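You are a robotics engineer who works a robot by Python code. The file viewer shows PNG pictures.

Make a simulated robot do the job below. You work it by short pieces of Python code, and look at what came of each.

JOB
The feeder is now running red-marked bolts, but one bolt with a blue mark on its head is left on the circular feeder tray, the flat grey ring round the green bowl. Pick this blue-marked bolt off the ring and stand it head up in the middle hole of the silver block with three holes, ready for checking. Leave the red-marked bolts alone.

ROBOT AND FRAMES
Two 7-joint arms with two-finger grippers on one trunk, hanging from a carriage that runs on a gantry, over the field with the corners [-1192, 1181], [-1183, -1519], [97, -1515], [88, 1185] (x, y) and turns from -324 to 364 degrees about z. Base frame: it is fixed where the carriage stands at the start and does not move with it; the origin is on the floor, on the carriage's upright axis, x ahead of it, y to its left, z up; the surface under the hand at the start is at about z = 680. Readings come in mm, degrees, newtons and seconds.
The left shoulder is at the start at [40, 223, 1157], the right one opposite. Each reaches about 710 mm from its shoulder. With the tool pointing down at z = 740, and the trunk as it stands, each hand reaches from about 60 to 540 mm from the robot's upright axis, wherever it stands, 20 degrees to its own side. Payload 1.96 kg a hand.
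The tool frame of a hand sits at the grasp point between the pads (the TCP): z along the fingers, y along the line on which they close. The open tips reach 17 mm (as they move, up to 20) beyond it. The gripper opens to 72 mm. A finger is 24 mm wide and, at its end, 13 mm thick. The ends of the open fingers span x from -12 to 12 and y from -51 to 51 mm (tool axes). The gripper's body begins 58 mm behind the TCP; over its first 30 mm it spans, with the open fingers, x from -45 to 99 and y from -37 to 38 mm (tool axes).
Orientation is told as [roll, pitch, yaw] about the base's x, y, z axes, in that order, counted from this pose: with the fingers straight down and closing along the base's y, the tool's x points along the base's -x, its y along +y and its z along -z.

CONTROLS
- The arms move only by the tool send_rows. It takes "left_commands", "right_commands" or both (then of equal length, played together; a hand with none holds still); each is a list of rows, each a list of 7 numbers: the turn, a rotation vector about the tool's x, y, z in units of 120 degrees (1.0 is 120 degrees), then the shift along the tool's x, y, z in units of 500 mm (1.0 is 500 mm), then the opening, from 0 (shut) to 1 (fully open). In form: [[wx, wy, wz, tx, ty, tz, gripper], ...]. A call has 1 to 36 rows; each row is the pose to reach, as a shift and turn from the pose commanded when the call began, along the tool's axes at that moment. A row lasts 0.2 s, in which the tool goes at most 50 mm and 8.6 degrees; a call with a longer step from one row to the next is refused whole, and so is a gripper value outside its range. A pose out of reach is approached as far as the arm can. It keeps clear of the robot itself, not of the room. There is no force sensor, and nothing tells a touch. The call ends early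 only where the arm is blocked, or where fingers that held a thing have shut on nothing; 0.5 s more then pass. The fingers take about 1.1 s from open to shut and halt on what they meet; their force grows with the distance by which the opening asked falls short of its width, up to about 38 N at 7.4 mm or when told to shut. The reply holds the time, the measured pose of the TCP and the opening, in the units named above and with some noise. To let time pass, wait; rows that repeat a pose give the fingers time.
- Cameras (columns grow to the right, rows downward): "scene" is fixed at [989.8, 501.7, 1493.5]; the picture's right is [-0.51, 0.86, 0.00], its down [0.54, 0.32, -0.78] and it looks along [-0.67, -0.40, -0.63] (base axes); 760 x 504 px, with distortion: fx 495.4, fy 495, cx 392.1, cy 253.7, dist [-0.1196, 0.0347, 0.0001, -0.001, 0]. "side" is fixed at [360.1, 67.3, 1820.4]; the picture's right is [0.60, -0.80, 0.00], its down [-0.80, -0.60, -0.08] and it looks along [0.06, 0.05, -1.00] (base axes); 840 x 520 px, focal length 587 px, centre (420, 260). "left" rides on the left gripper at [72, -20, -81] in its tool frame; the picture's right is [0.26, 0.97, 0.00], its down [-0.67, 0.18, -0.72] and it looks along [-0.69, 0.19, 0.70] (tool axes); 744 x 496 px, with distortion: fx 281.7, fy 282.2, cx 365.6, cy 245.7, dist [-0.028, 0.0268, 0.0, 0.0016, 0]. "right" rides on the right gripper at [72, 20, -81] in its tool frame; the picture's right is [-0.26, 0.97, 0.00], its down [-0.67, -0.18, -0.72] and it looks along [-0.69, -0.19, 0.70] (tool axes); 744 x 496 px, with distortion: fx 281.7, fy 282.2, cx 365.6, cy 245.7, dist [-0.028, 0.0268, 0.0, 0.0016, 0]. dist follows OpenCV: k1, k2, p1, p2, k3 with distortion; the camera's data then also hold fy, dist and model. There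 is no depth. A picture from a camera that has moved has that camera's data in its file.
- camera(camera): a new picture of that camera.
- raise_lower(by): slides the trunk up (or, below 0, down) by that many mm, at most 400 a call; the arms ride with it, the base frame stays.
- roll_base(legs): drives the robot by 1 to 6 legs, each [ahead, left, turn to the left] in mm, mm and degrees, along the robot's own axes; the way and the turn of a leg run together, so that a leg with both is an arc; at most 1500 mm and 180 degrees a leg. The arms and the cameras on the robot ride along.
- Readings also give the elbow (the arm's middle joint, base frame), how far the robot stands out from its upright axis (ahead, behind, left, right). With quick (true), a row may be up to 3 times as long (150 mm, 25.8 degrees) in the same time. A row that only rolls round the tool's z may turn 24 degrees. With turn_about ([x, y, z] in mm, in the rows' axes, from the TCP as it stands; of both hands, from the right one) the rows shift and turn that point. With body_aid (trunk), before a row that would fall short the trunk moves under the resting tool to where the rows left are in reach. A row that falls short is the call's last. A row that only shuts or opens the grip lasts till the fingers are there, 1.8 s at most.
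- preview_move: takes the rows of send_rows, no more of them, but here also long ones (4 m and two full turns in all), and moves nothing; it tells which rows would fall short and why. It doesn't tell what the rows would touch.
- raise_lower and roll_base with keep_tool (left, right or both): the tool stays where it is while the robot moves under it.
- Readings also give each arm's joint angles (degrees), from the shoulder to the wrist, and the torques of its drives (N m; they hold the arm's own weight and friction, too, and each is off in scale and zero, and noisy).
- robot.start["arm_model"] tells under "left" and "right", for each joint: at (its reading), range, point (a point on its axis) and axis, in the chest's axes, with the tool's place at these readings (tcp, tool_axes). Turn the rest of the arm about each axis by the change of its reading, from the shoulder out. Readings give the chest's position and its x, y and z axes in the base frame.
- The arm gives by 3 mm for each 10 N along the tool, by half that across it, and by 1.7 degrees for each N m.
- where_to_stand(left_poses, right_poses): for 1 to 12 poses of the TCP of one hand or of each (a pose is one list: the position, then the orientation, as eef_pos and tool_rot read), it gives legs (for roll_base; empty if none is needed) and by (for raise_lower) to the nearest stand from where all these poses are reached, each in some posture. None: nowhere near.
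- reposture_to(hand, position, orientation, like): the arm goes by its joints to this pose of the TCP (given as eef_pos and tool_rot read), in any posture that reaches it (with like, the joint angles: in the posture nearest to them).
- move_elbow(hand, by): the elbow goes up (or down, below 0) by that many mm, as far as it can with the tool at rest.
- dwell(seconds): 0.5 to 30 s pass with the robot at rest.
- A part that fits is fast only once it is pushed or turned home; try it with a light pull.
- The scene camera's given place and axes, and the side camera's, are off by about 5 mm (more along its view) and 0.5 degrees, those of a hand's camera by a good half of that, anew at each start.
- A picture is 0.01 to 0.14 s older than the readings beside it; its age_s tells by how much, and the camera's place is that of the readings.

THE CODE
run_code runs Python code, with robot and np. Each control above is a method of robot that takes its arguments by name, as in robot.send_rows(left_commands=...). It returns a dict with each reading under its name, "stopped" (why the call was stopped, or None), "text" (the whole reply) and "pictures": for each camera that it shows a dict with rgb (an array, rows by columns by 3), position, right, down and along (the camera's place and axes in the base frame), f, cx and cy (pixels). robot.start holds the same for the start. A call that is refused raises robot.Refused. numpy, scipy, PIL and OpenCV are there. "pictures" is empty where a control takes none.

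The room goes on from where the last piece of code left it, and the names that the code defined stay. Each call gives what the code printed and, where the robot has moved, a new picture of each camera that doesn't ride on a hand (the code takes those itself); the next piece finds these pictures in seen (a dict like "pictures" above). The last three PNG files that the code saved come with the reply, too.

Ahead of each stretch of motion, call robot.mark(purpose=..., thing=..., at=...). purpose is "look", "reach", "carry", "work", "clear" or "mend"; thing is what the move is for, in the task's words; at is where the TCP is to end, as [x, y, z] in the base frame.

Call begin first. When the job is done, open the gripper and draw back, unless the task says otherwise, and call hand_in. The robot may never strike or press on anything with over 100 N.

Request:
begin()

```text
The code runs in /workdir/runs/start0.
clock: 0.0
left_eef_pos: [329.0, 371.9, 1206.5]
left_tool_rot: [0.0, 0.0, -0.1]
left_finger_gap: 72.0
left_joint angles: [169.6, -2.4, -41.6, 95.3, -37.2, -75.6, -4.5]
left_joint torques: [7.13, -4.31, -1.34, -6.29, -0.07, -0.24, 0.2]
left_elbow: [107.5, 232.2, 1406.6]
right_eef_pos: [310.7, 14.3, 1162.4]
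right_tool_rot: [0.1, 0.0, 0.0]
right_finger_gap: 72.2
right_joint angles: [156.7, -4.5, 61.8, 89.8, 52.1, -66.4, 10.6]
right_joint torques: [5.49, 4.83, 1.39, -6.05, 0.05, -0.11, 0.01]
right_elbow: [153.9, -177.5, 1389.1]
trunk travel left (down, up): [-480.0, 360.0]
robot x, y, heading: [-1.0, -1.3, 0.4]
stands out: [374.0, 94.0, 423.0, 281.0]
chest position: [-0.4, -0.0, 1156.2]
chest axes: [[1.0, 0.0, 0.0], [0.0, 1.0, 0.0], [0.0, 0.0, 1.0]]
at 0 s; pictures: scene, side
```

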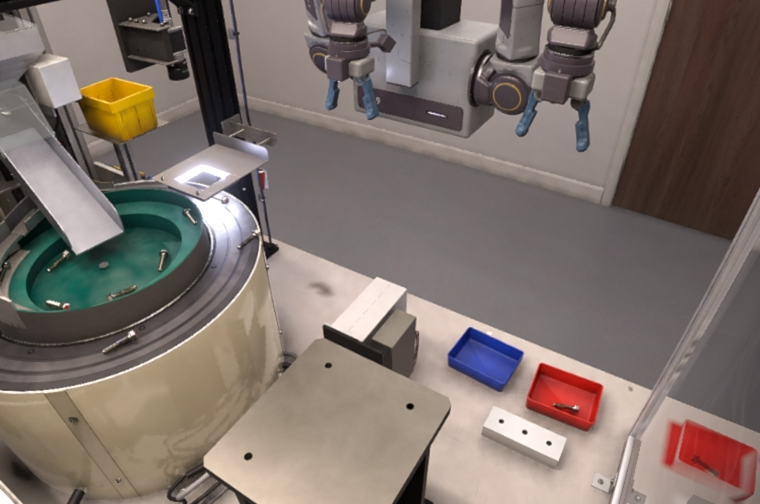

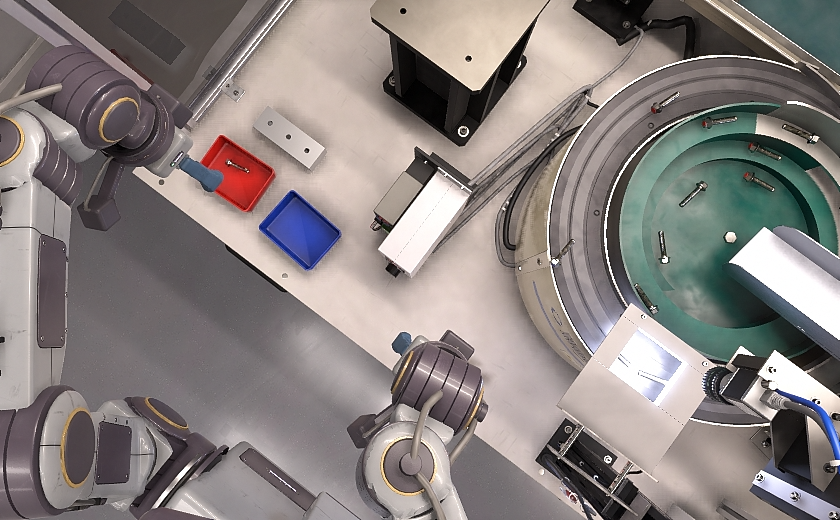

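```python
from PIL import Image
import cv2, json
print(robot.start.keys())
for k,v in robot.start.items():
    if k not in('pictures','text'): print(k,v)
P=robot.start['pictures']
for n,p in P.items():
    print(n,{k:(v if k!='rgb' else v.shape) for k,v in p.items()})
def crop(p,box,s,name):
    im=Image.fromarray(p['rgb'] if isinstance(p,dict) else p).crop(box)
    im=im.resize((int(im.width*s),int(im.height*s)),Image.BICUBIC); im.save(name)
crop(P['side'],(520,40,840,340),4,'a.png')
crop(P['scene'],(0,160,300,400),4,'b.png')
```

```text
dict_keys(['stopped', 'text', 'clock', 'left_eef_pos', 'left_tool_rot', 'left_finger_gap', 'left_joint angles', 'left_joint torques', 'left_elbow', 'right_eef_pos', 'right_tool_rot', 'right_finger_gap', 'right_joint angles', 'right_joint torques', 'right_elbow', 'trunk travel left (down, up)', 'robot x, y, heading', 'stands out', 'chest position', 'chest axes', 'pictures', 'arm_model'])
stopped None
clock 0.0
left_eef_pos [329.0, 371.9, 1206.5]
left_tool_rot [0.0, 0.0, -0.1]
left_finger_gap 72.0
left_joint angles [169.6, -2.4, -41.6, 95.3, -37.2, -75.6, -4.5]
left_joint torques [7.13, -4.31, -1.34, -6.29, -0.07, -0.24, 0.2]
left_elbow [107.5, 232.2, 1406.6]
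right_eef_pos [310.7, 14.3, 1162.4]
right_tool_rot [0.1, 0.0, 0.0]
right_finger_gap 72.2
right_joint angles [156.7, -4.5, 61.8, 89.8, 52.1, -66.4, 10.6]
right_joint torques [5.49, 4.83, 1.39, -6.05, 0.05, -0.11, 0.01]
right_elbow [153.9, -177.5, 1389.1]
trunk travel left (down, up) [-480.0, 360.0]
robot x, y, heading [-1.0, -1.3, 0.4]
stands out [374.0, 94.0, 423.0, 281.0]
chest position [-0.4, -0.0, 1156.2]
chest axes [[1.0, 0.0, 0.0], [0.0, 1.0, 0.0], [0.0, 0.0, 1.0]]
arm_model {'left': {'at': [169.6, -2.41, -41.57, 95.33, -37.21, -75.57, -4.55], 'range': [[-66.0, 170.0], [-23.0, 147.0], [-147.0, 147.0], [2.0, 144.0], [-84.0, 84.0], [-115.0, 115.0], [-172.0, 172.0]], 'point': [[40.0, 157.9, 0.0], [40.0, 222.7, 0.0], [54.1, 219.4, 76.8], [107.6, 230.1, 253.1], [261.5, 366.1, 239.5], [328.5, 371.5, 222.2], [328.5, 371.5, 167.2]], 'axis': [[0.0, -1.0, 0.0], [-0.9836, 0.0, 0.1806], [-0.1804, 0.042, -0.9827], [-0.647, 0.7475, 0.1507], [0.2484, 0.0197, 0.9684], [0.0793, -0.9969, 0.0], [0.0, 0.0, 1.0]], 'slides': [False, False, False, False, False, False, False], 'tcp': [328.5, 371.5, 49.2], 'tool_axes': [[-1.0, 0.0, 0.0], [0.0, 1.0, 0.0], [0.0, 0.0, -1.0]]}, 'right': {'at': [156.65, -4.47, 61.82, 89.76, 52.06, -66.38, 10.62], 'range': [[-66.0, 170.0], [-23.0, 147.0], [-147.0, 147.0], [2.0, 144.0], [-84.0, 84.0], [-115.0, 115.0], [-172.0, 172.0]], 'point': [[40.0, -157.9, 0.0], [40.0, -222.7, 0.0], [70.9, -216.6, 71.6], [154.2, -178.0, 231.6], [248.4, 3.4, 206.8], [310.9, 15.2, 179.0], [310.9, 15.2, 124.0]], 'axis': [[0.0, -1.0, 0.0], [0.9181, 0.0, -0.3963], [0.3951, 0.078, 0.9153], [-0.8239, 0.4708, 0.3155], [-0.3933, -0.0742, -0.9164], [0.1847, -0.9828, 0.0003], [0.0005, -0.0002, -1.0]], 'slides': [False, False, False, False, False, False, False], 'tcp': [311.0, 15.1, 6.0],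 'tool_axes': [[-1.0, -0.0004, -0.0005], [-0.0004, 1.0, -0.0002], [0.0005, -0.0002, -1.0]]}}
scene {'position': array([ 989.8,  501.7, 1493.5]), 'right': array([-0.5085,  0.8611,  0.    ]), 'down': array([ 0.5413,  0.3196, -0.7777]), 'along': array([-0.6697, -0.3955, -0.6286]), 'f': 495.4, 'cx': 392.1, 'cy': 253.7, 'fy': 495.0, 'dist': array([-1.196e-01,  3.470e-02,  1.000e-04, -1.000e-03,  0.000e+00]), 'model': 'radial', 'age_s': 0.054, 'rgb': (504, 760, 3)}
right {'position': array([ 239.3,   35. , 1244.8]), 'right': array([2.605e-01, 9.655e-01, 3.000e-04]), 'down': array([ 0.6739, -0.1821,  0.716 ]), 'along': array([ 0.6914, -0.1863, -0.6981]), 'f': 281.7, 'cx': 365.6, 'cy': 245.7, 'fy': 282.2, 'dist': array([-0.028 ,  0.0268,  0.    ,  0.0016,  0.    ]), 'model': 'radial', 'age_s': 0.044, 'rgb': (496, 744, 3)}
left {'position': array([ 256.6,  351.7, 1285.3]), 'right': array([-2.620e-01,  9.651e-01,  8.000e-04]), 'down': array([0.6743, 0.1824, 0.7156]), 'along': array([ 0.6904,  0.188 , -0.6985]), 'f': 281.7, 'cx': 365.6, 'cy': 245.7, 'fy': 282.2, 'dist': array([-0.028 ,  0.0268,  0.    ,  0.0016,  0.    ]), 'model': 'radial', 'age_s': 0.04, 'rgb': (496, 744, 3)}
side {'position': array([ 360.1,   67.3, 1820.4]), 'right': array([ 0.6035, -0.7974,  0.    ]), 'down': array([-0.7951, -0.6018, -0.0757]), 'along': array([ 0.0604,  0.0457, -0.9971]), 'f': 586.6, 'cx': 420.0, 'cy': 260.0, 'age_s': 0.034, 'rgb': (520, 840, 3)}
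at 0 s; pictures: a.png, b.png
```

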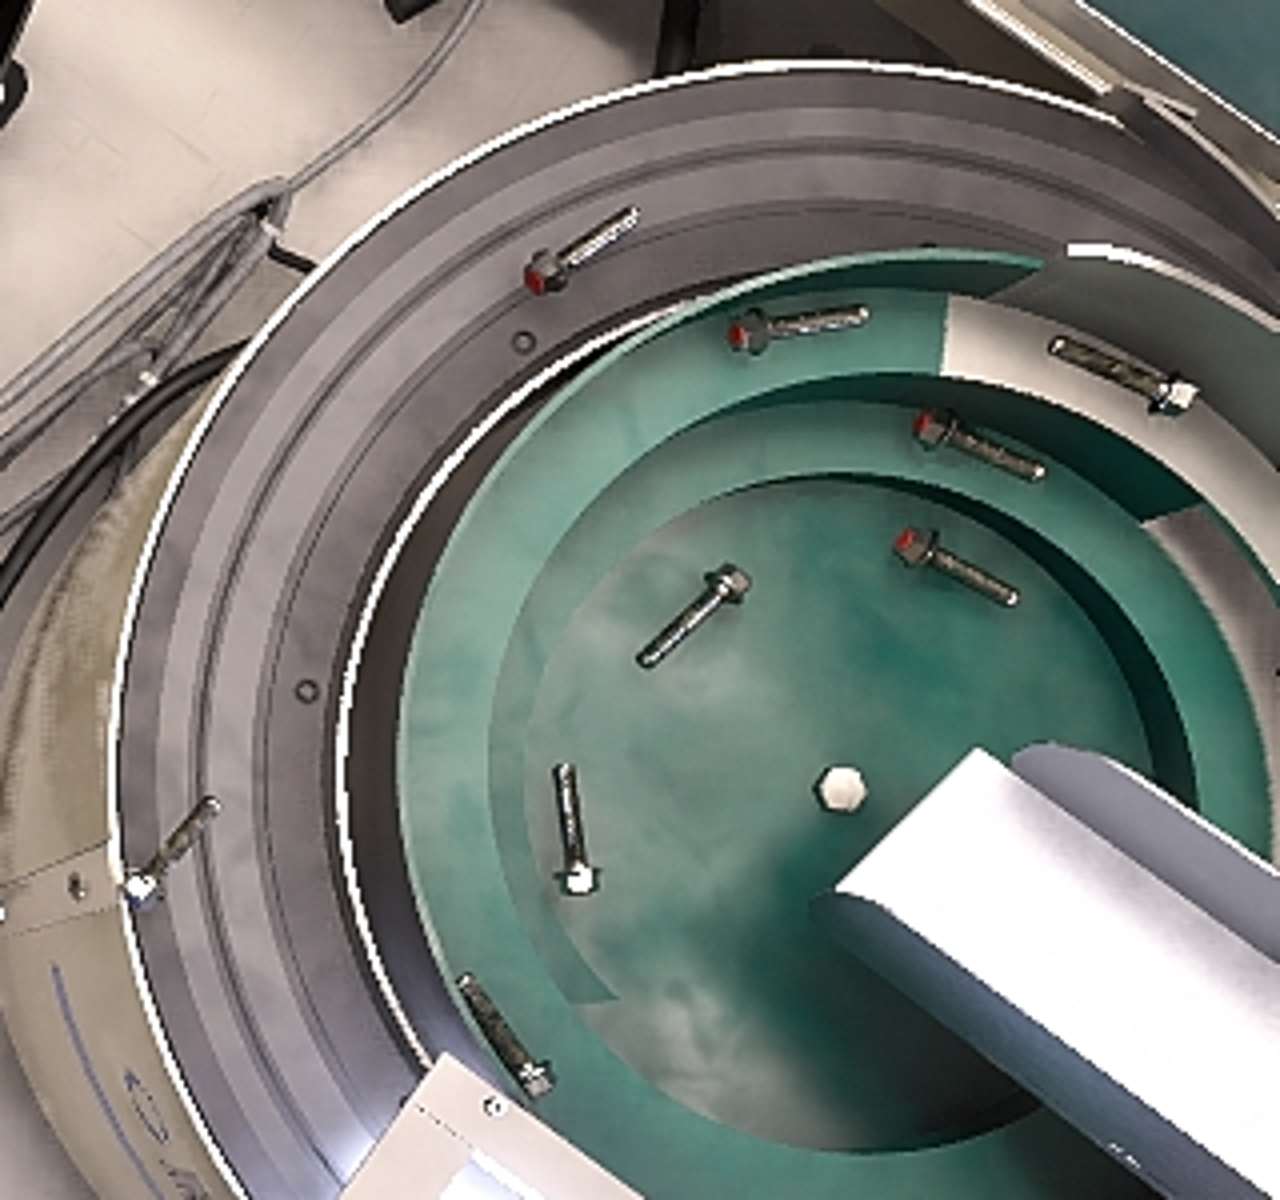

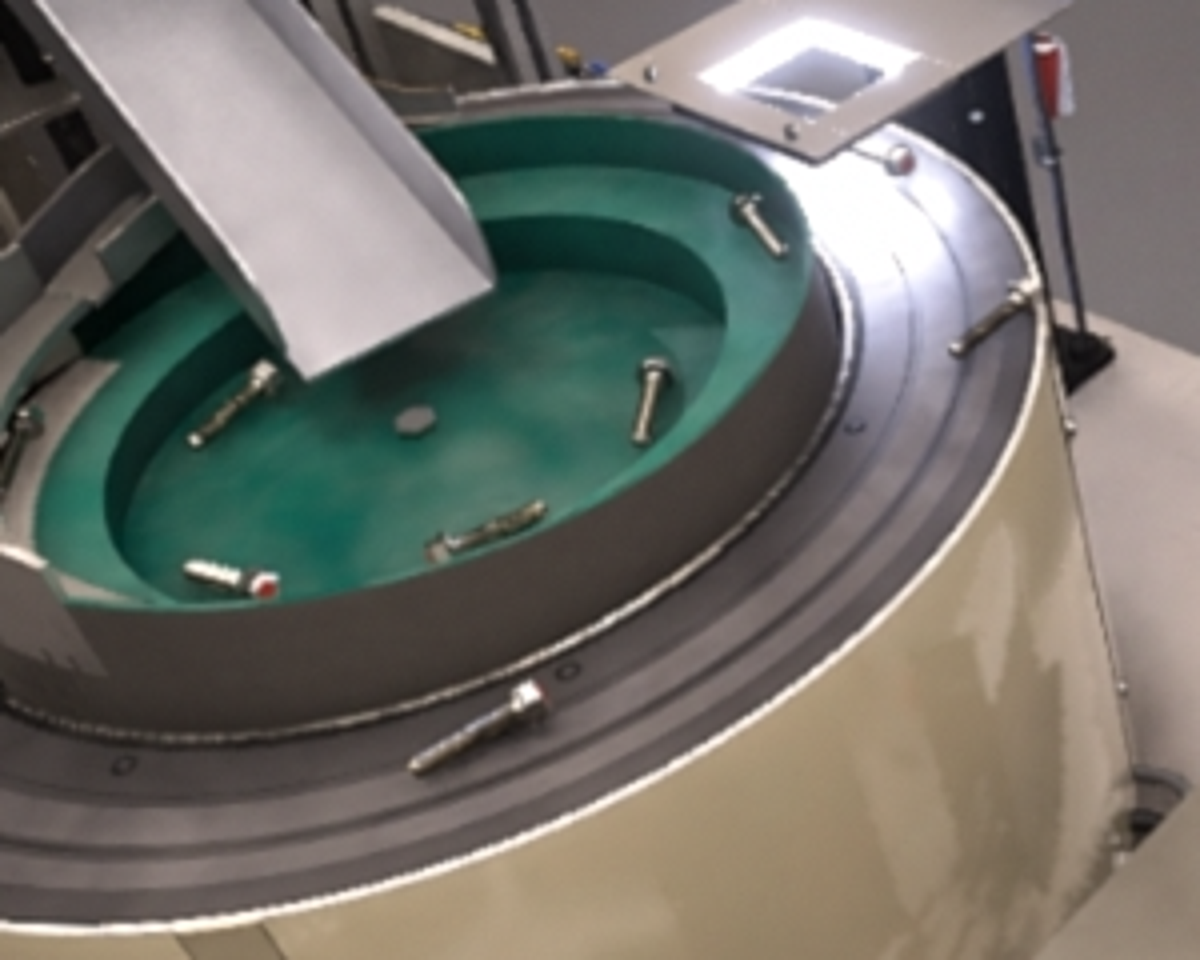

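```python
def ray(p,uv):
    f=p['f'];fy=p.get('fy',f)
    K=np.array([[f,0,p['cx']],[0,fy,p['cy']],[0,0,1.]])
    d=np.array(p.get('dist',np.zeros(5)),float)
    x,y=cv2.undistortPointsIter(np.array([[uv]],float),K,d,None,None,(3,100,1e-9))[0,0]
    v=np.array(p['right'])*x+np.array(p['down'])*y+np.array(p['along'])
    return np.array(p['position'],float),v/np.linalg.norm(v)
def proj(p,X):
    X=np.atleast_2d(np.array(X,float))-p['position']
    c=np.stack([X@p['right'],X@p['down'],X@p['along']],1)
    f=p['f'];fy=p.get('fy',f)
    K=np.array([[f,0,p['cx']],[0,fy,p['cy']],[0,0,1.]])
    d=np.array(p.get('dist',np.zeros(5)),float)
    return cv2.projectPoints(c,np.zeros(3),np.zeros(3),K,d)[0][:,0]
def tri(obs):
    A=np.zeros((3,3));b=np.zeros(3);R=[]
    for p,uv in obs:
        o,v=ray(p,uv);M=np.eye(3)-np.outer(v,v);A+=M;b+=M@o;R.append((o,v))
    X=np.linalg.solve(A,b)
    return X,[round(float(np.linalg.norm(np.cross(X-o,v))),1) for o,v in R]
def onz(p,uv,z):
    o,v=ray(p,uv);return o+v*(z-o[2])/v[2]
np.set_printoptions(precision=2,suppress=True)
S,C=P['side'],P['scene']
def q(x0,y0,s,x,y): return (x0+(x+.5)/s-.5,y0+(y+.5)/s-.5)
print('head',tri([(S,q(520,40,4,142,887)),(C,q(0,160,4,1022,292))]))
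print('tip',tri([(S,q(520,40,4,212,804)),(C,q(0,160,4,955,349))]))
print('red head',tri([(S,q(520,40,4,545,273)),(C,q(0,160,4,528,700))]))
print('red tip',tri([(S,q(520,40,4,635,214)),(C,q(0,160,4,414,767))]))
for a,b in [((270,123),(548.5,443)),((288.5,137),(524.5,432)),((307,151),(501.5,421))]:
    print(tri([(S,a),(C,b)]))
im=Image.new('RGB',(1500,750))
im.paste(Image.fromarray(S['rgb']).crop((535,225,585,275)).resize((750,750),Image.BICUBIC),(0,0))
im.paste(Image.fromarray(C['rgb']).crop((222,212,272,262)).resize((750,750),Image.BICUBIC),(750,0))
im.save('a.png')
crop(P['right'],(0,0,744,496),2,'b.png');crop(P['left'],(0,0,744,496),2,'c.png')
```

```text
head (array([524.05, -48.15, 990.2 ]), [0.8, 0.8])
tip (array([564.  , -51.02, 984.93]), [1.1, 1.1])
red head (array([791.2 , -33.06, 992.07]), [0.5, 0.5])
red tip (array([830.77, -46.74, 987.71]), [0.9, 0.9])
(array([464.84, 511.21, 704.81]), [0.5, 0.5])
(array([464.6 , 466.03, 704.31]), [0.1, 0.1])
(array([464.17, 421.  , 704.44]), [0.5, 0.5])
at 0 s; pictures: a.png, b.png, c.png
```

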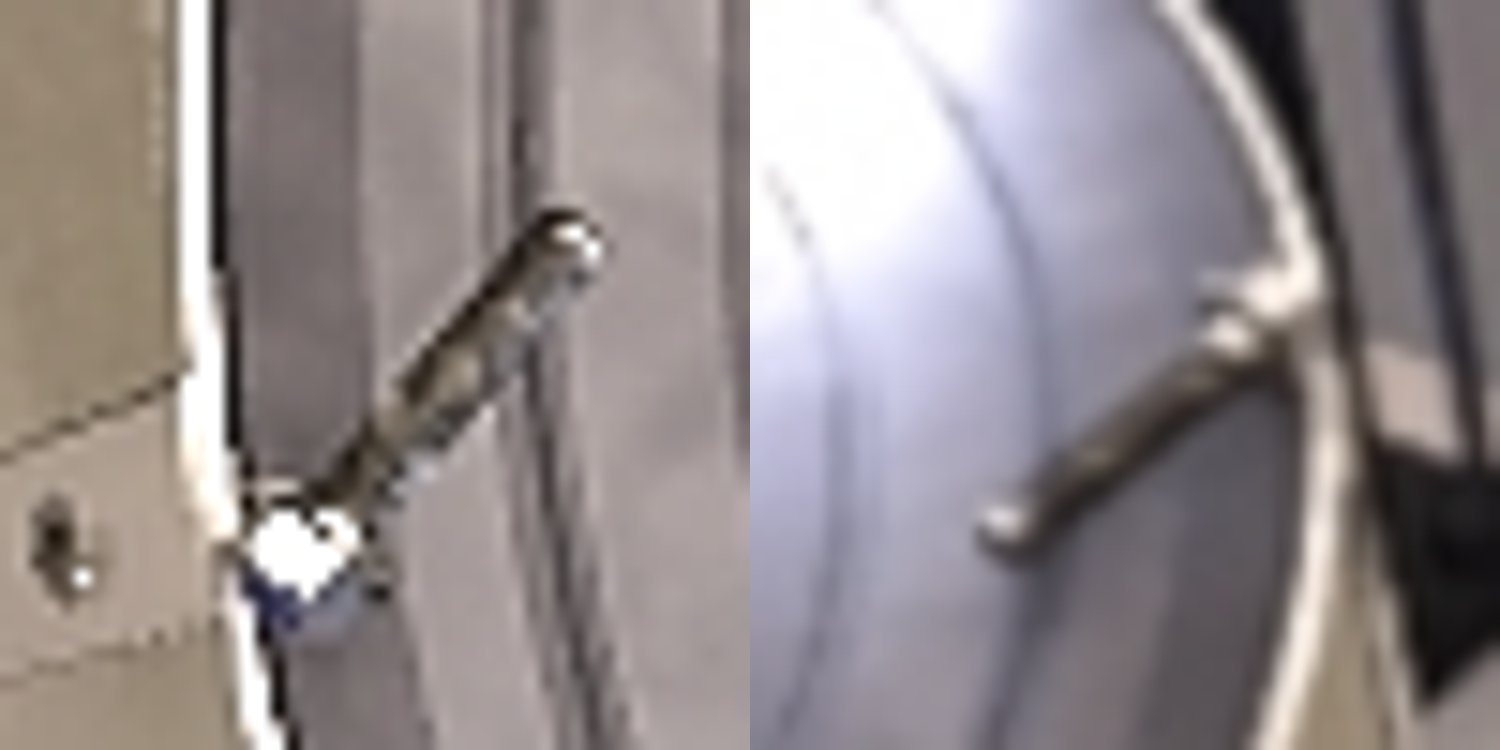

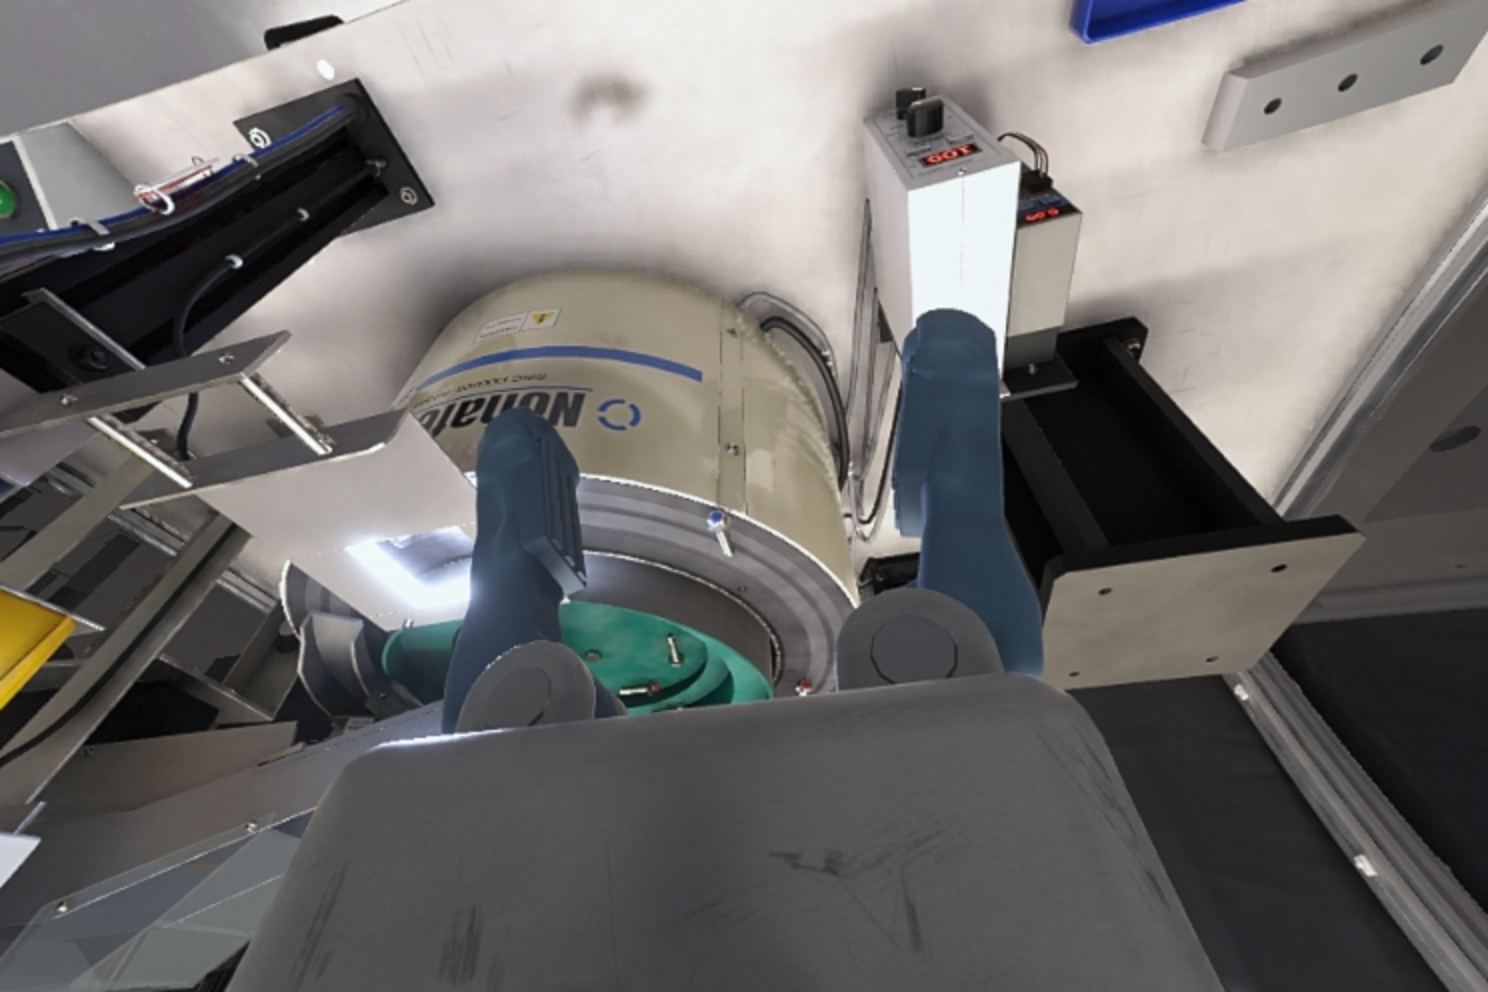

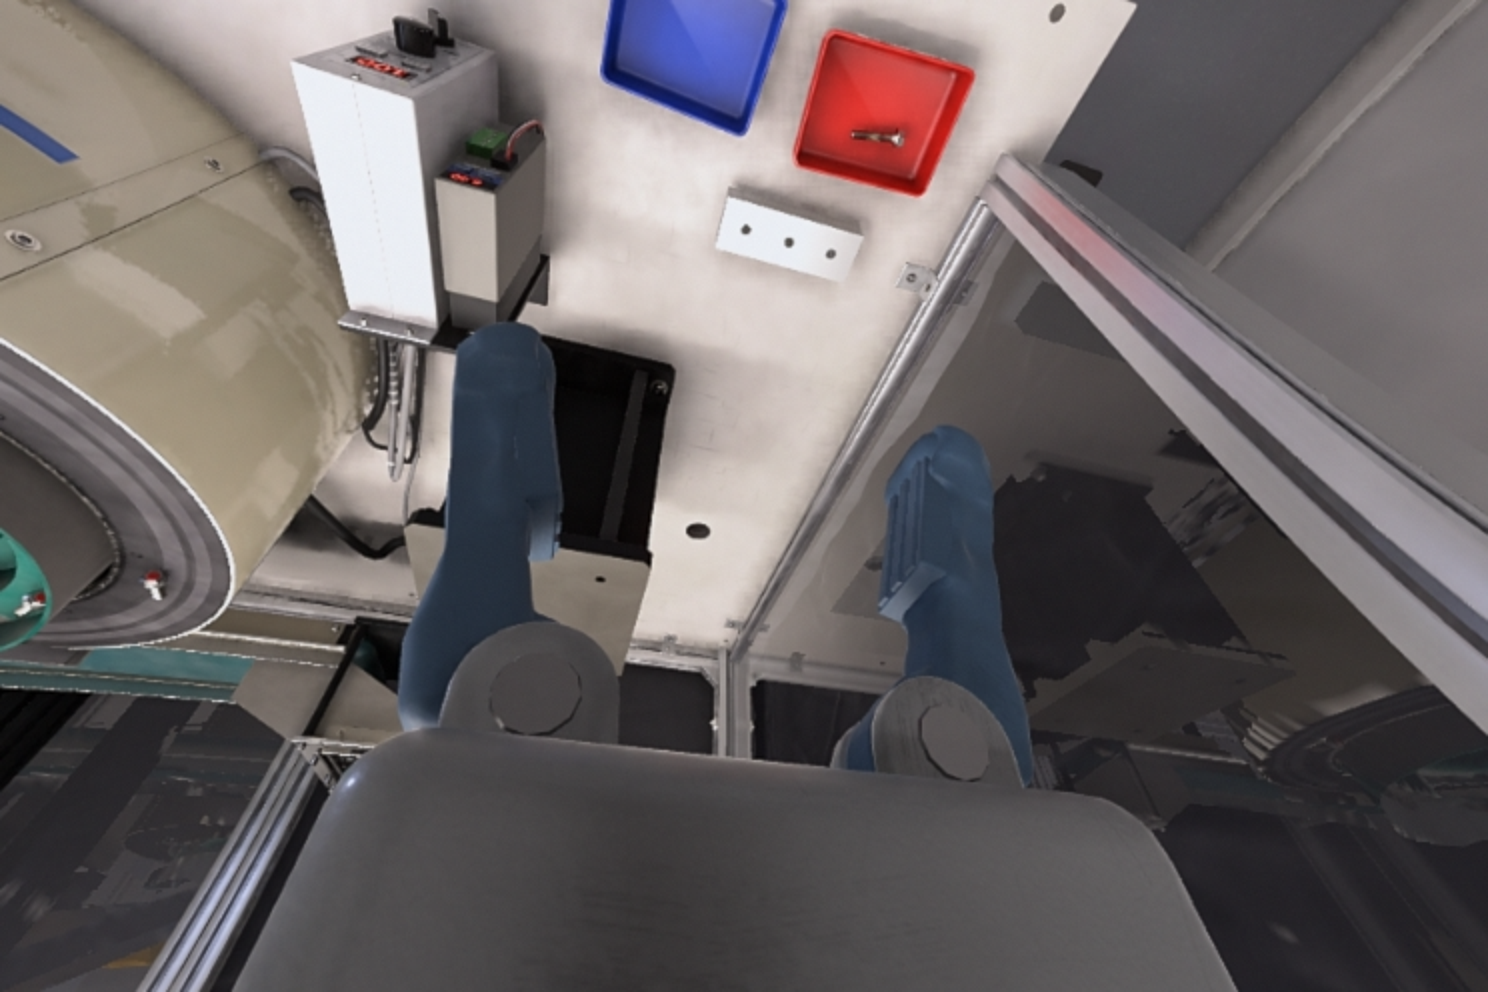

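```python
def shot(n,k=6):
    ps=[robot.camera(camera=n) for i in range(k)]
    p=dict(ps[-1]['pictures'][n])
    p['rgb']=np.mean([x['pictures'][n]['rgb'].astype(float) for x in ps],0).round().astype(np.uint8)
    for key in('position','right','down','along'):
        p[key]=np.mean([x['pictures'][n][key] for x in ps],0)
    p['reads']=[{k:v for k,v in x.items() if k not in('pictures','text')} for x in ps]
    p['poss']=np.array([x['pictures'][n]['position'] for x in ps])
    return p
A0={n:shot(n) for n in('side','scene','left','right')}
print(A0['right']['poss'],A0['right']['reads'][0])
def tiles(items,name,size=500,cols=3):
    rows=(len(items)+cols-1)//cols
    im=Image.new('RGB',(size*cols,size*rows))
    for i,(p,(u,v),h) in enumerate(items):
        im.paste(Image.fromarray(p['rgb']).crop((u-h,v-h,u+h,v+h)).resize((size,size),Image.LANCZOS),(size*(i%cols),size*(i//cols)))
    im.save(name)
tiles([(A0['side'],(563,252),25),(A0['side'],(665,102),25),(A0['side'],(720,122),25),(A0['right'],(360,266),25),(A0['scene'],(120,342),25),(A0['left'],(395,121),25)],'a.png')
crop(A0['side'],(0,0,840,520),2,'b.png');crop(A0['scene'],(0,0,760,504),2,'c.png')
```

```text
[[ 239.3   35.  1244.8]
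 [ 239.3   35.  1244.8]
 [ 239.3   35.  1244.8]
 [ 239.3   35.  1244.8]
 [ 239.3   35.  1244.8]
 [ 239.3   35.  1244.8]] {'stopped': None, 'taken': ''}
at 0 s; pictures: a.png, b.png, c.png
```

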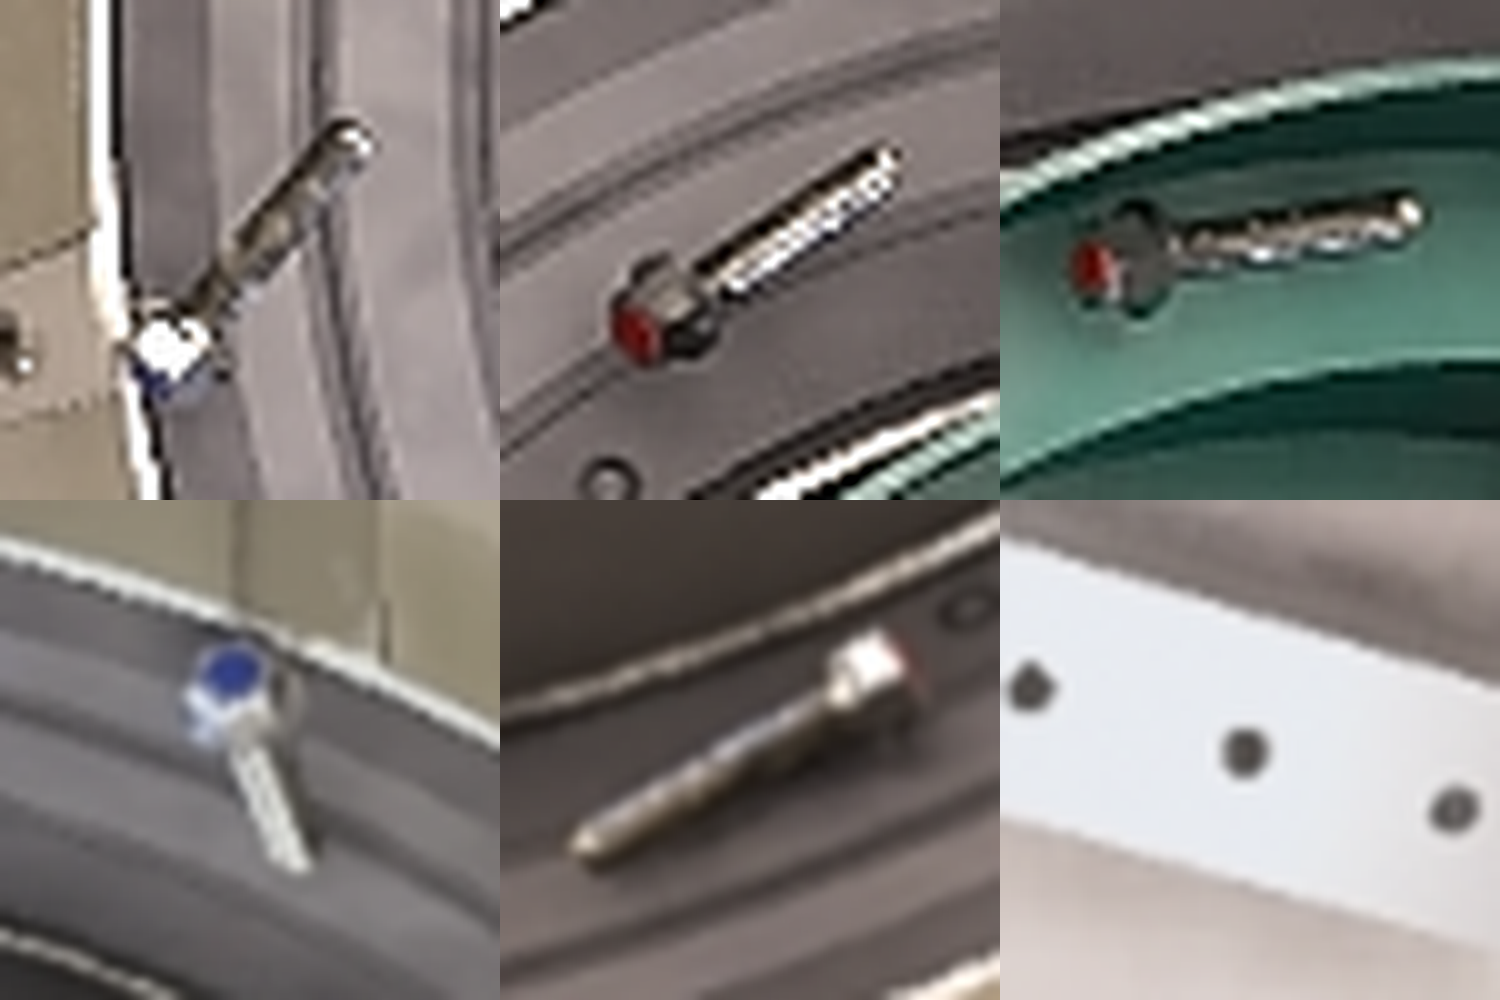

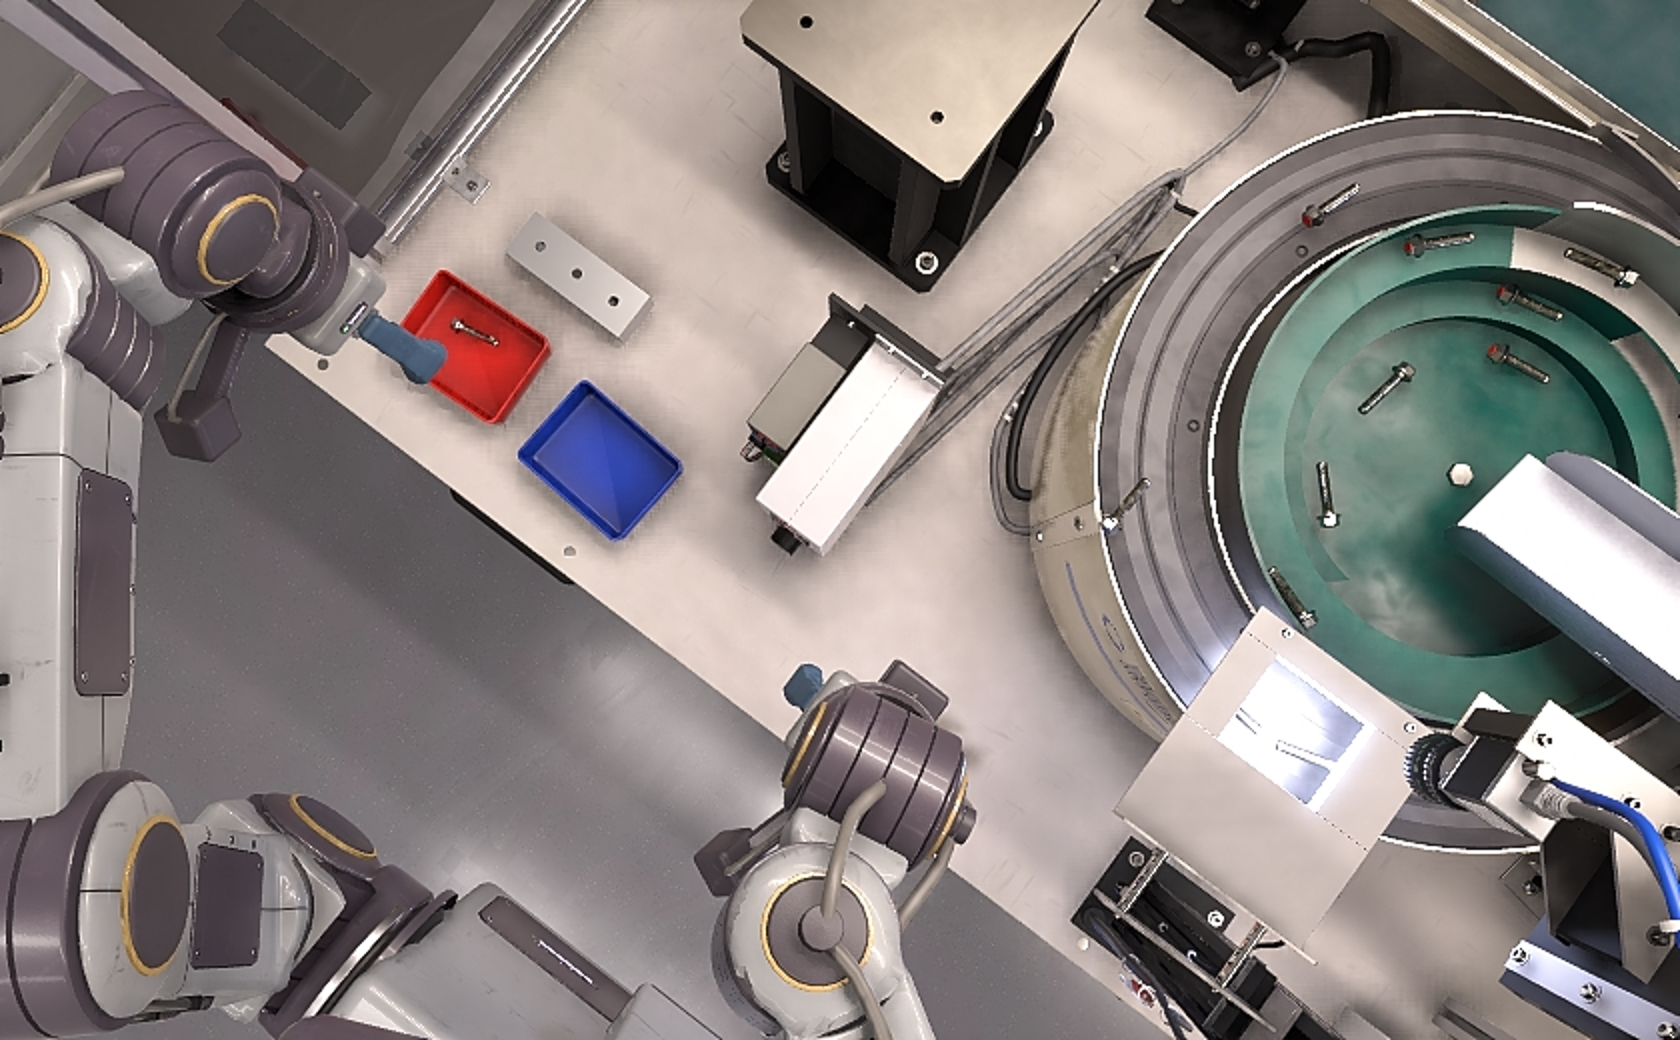

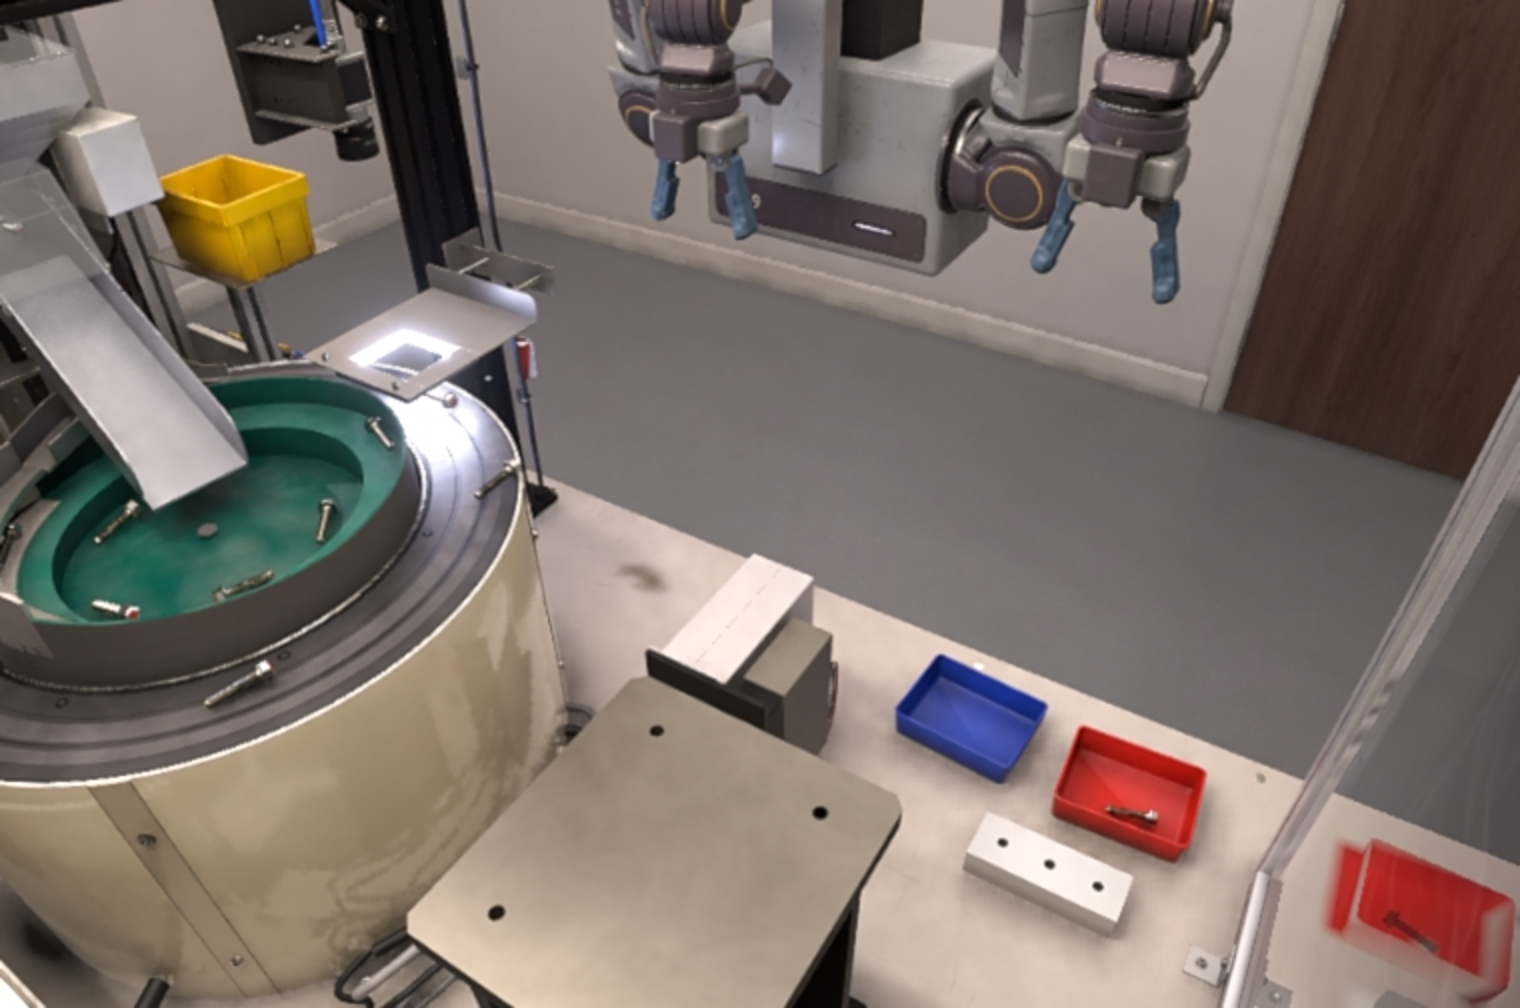

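```python
S,C,L0,R0=[A0[n] for n in('side','scene','left','right')]
h=lambda x,y:q(0,0,2,x,y)
pts={
'hole_mid':[(S,h(577,273)),(C,h(1049,864)),(L0,h(789,242)),(R0,h(1347,82))],
'hole_l':[(S,h(540,246)),(C,h(1098,886)),(L0,h(831,254)),(R0,h(1432,55))],
'hole_r':[(S,h(614,301)),(C,h(1002,842)),(L0,h(746,229)),(R0,h(1272,105))],
'ctrl_fr':[(S,h(822,553)),(C,h(755,555)),(L0,h(292,64)),(R0,h(907,191))],
'ctrl_fl':[(S,h(757,497)),(C,h(812,578)),(L0,h(414,99)),(R0,h(1019,162))],
'ped_h1':[(S,h(937,117)),(C,h(657,731)),(R0,h(1105,591))],
'ped_h2':[(S,h(806,22)),(C,h(820,813)),(R0,h(1279,568)),(L0,h(600,579))],
'ped_corner':[(S,h(742,19)),(C,h(896,795)),(R0,h(1364,535))],
'plate_c1':[(S,h(1263,605)),(C,h(408,399))],
'plate_c2':[(S,h(1116,811)),(C,h(536,303)),(R0,h(405,412))],
'bowl_c':[(S,h(1460,474)),(C,h(207,529)),(R0,h(594,655))],
'bracket':[(S,h(471,185)),(C,h(1201,963)),(L0,h(911,277))],
'tablehole':[(S,h(323,364)),(C,h(1260,777)),(L0,h(1057,13))],
'ringscrew':[(S,h(1193,425)),(C,h(427,533)),(R0,h(742,589))],
'glassfoot':[(C,h(1265,872)),(L0,h(985,200))],
'redbin':[(S,h(441,270)),(C,h(1180,858)),(L0,h(921,195))],
'blue':[(S,q(538,227,10,150,385)),(R0,q(335,241,10,232,170))],
'lens':[(S,h(1425,768)),(C,h(357,152))],
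}
for k,o in pts.items(): print(k,*tri(o))
# ring rim
rim=[onz(S,h(*x),988) for x in [(1098,470),(1108,540),(1135,620),(1165,685),(1110,360),(1150,272),(1250,170),(1450,113)]]
rim=np.array(rim);Am=np.c_[2*rim[:,:2],np.ones(len(rim))];s=np.linalg.lstsq(Am,(rim[:,:2]**2).sum(1),rcond=None)[0];print(s[:2],np.sqrt(s[2]+s[0]**2+s[1]**2))
crop(R0,(200,130,540,380),4,'a.png');crop(L0,(180,140,540,400),4,'b.png');crop(C,(500,20,620,160),8,'c.png')
```

```text
hole_mid [463.55 467.62 704.2 ] [1.9, 2.4, 1.6, 3.6]
hole_l [463.45 513.08 704.88] [1.5, 2.3, 1.8, 3.1]
hole_r [463.11 422.09 703.85] [2.2, 2.1, 1.2, 3.5]
ctrl_fr [387.86 110.1  856.42] [2.7, 2.6, 2.0, 1.6]
ctrl_fl [389.3  177.74 857.14] [3.1, 0.9, 1.9, 1.8]
ped_h1 [687.87 227.95 985.76] [1.7, 1.1, 1.4]
ped_h2 [687.95 347.58 986.87] [0.8, 0.2, 2.6, 2.1]
ped_corner [656.84 384.21 989.04] [4.4, 2.7, 4.3]
plate_c1 [ 532.78 -156.04 1029.12] [1.9, 1.9]
plate_c2 [ 358.79 -155.64 1039.77] [5.4, 3.9, 5.7]
bowl_c [ 708.07 -234.61  969.05] [3.6, 2.2, 3.2]
bracket [474.58 615.71 678.93] [0.3, 2.2, 1.9]
tablehole [243.41 623.62 673.6 ] [1.4, 2.5, 3.8]
ringscrew [618.22 -56.69 978.19] [2.4, 1.3, 1.9]
glassfoot [376.89 640.76 702.51] [1.1, 1.1]
redbin [390.6  575.41 696.44] [3.3, 6.9, 4.0]
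blue [519.48 -50.92 982.17] [0.9, 0.9]
lens [ 474.96 -215.92 1222.73] [1.1, 1.1]
[ 708.92 -226.66] 262.1337462863078
at 0 s; pictures: a.png, b.png, c.png
```

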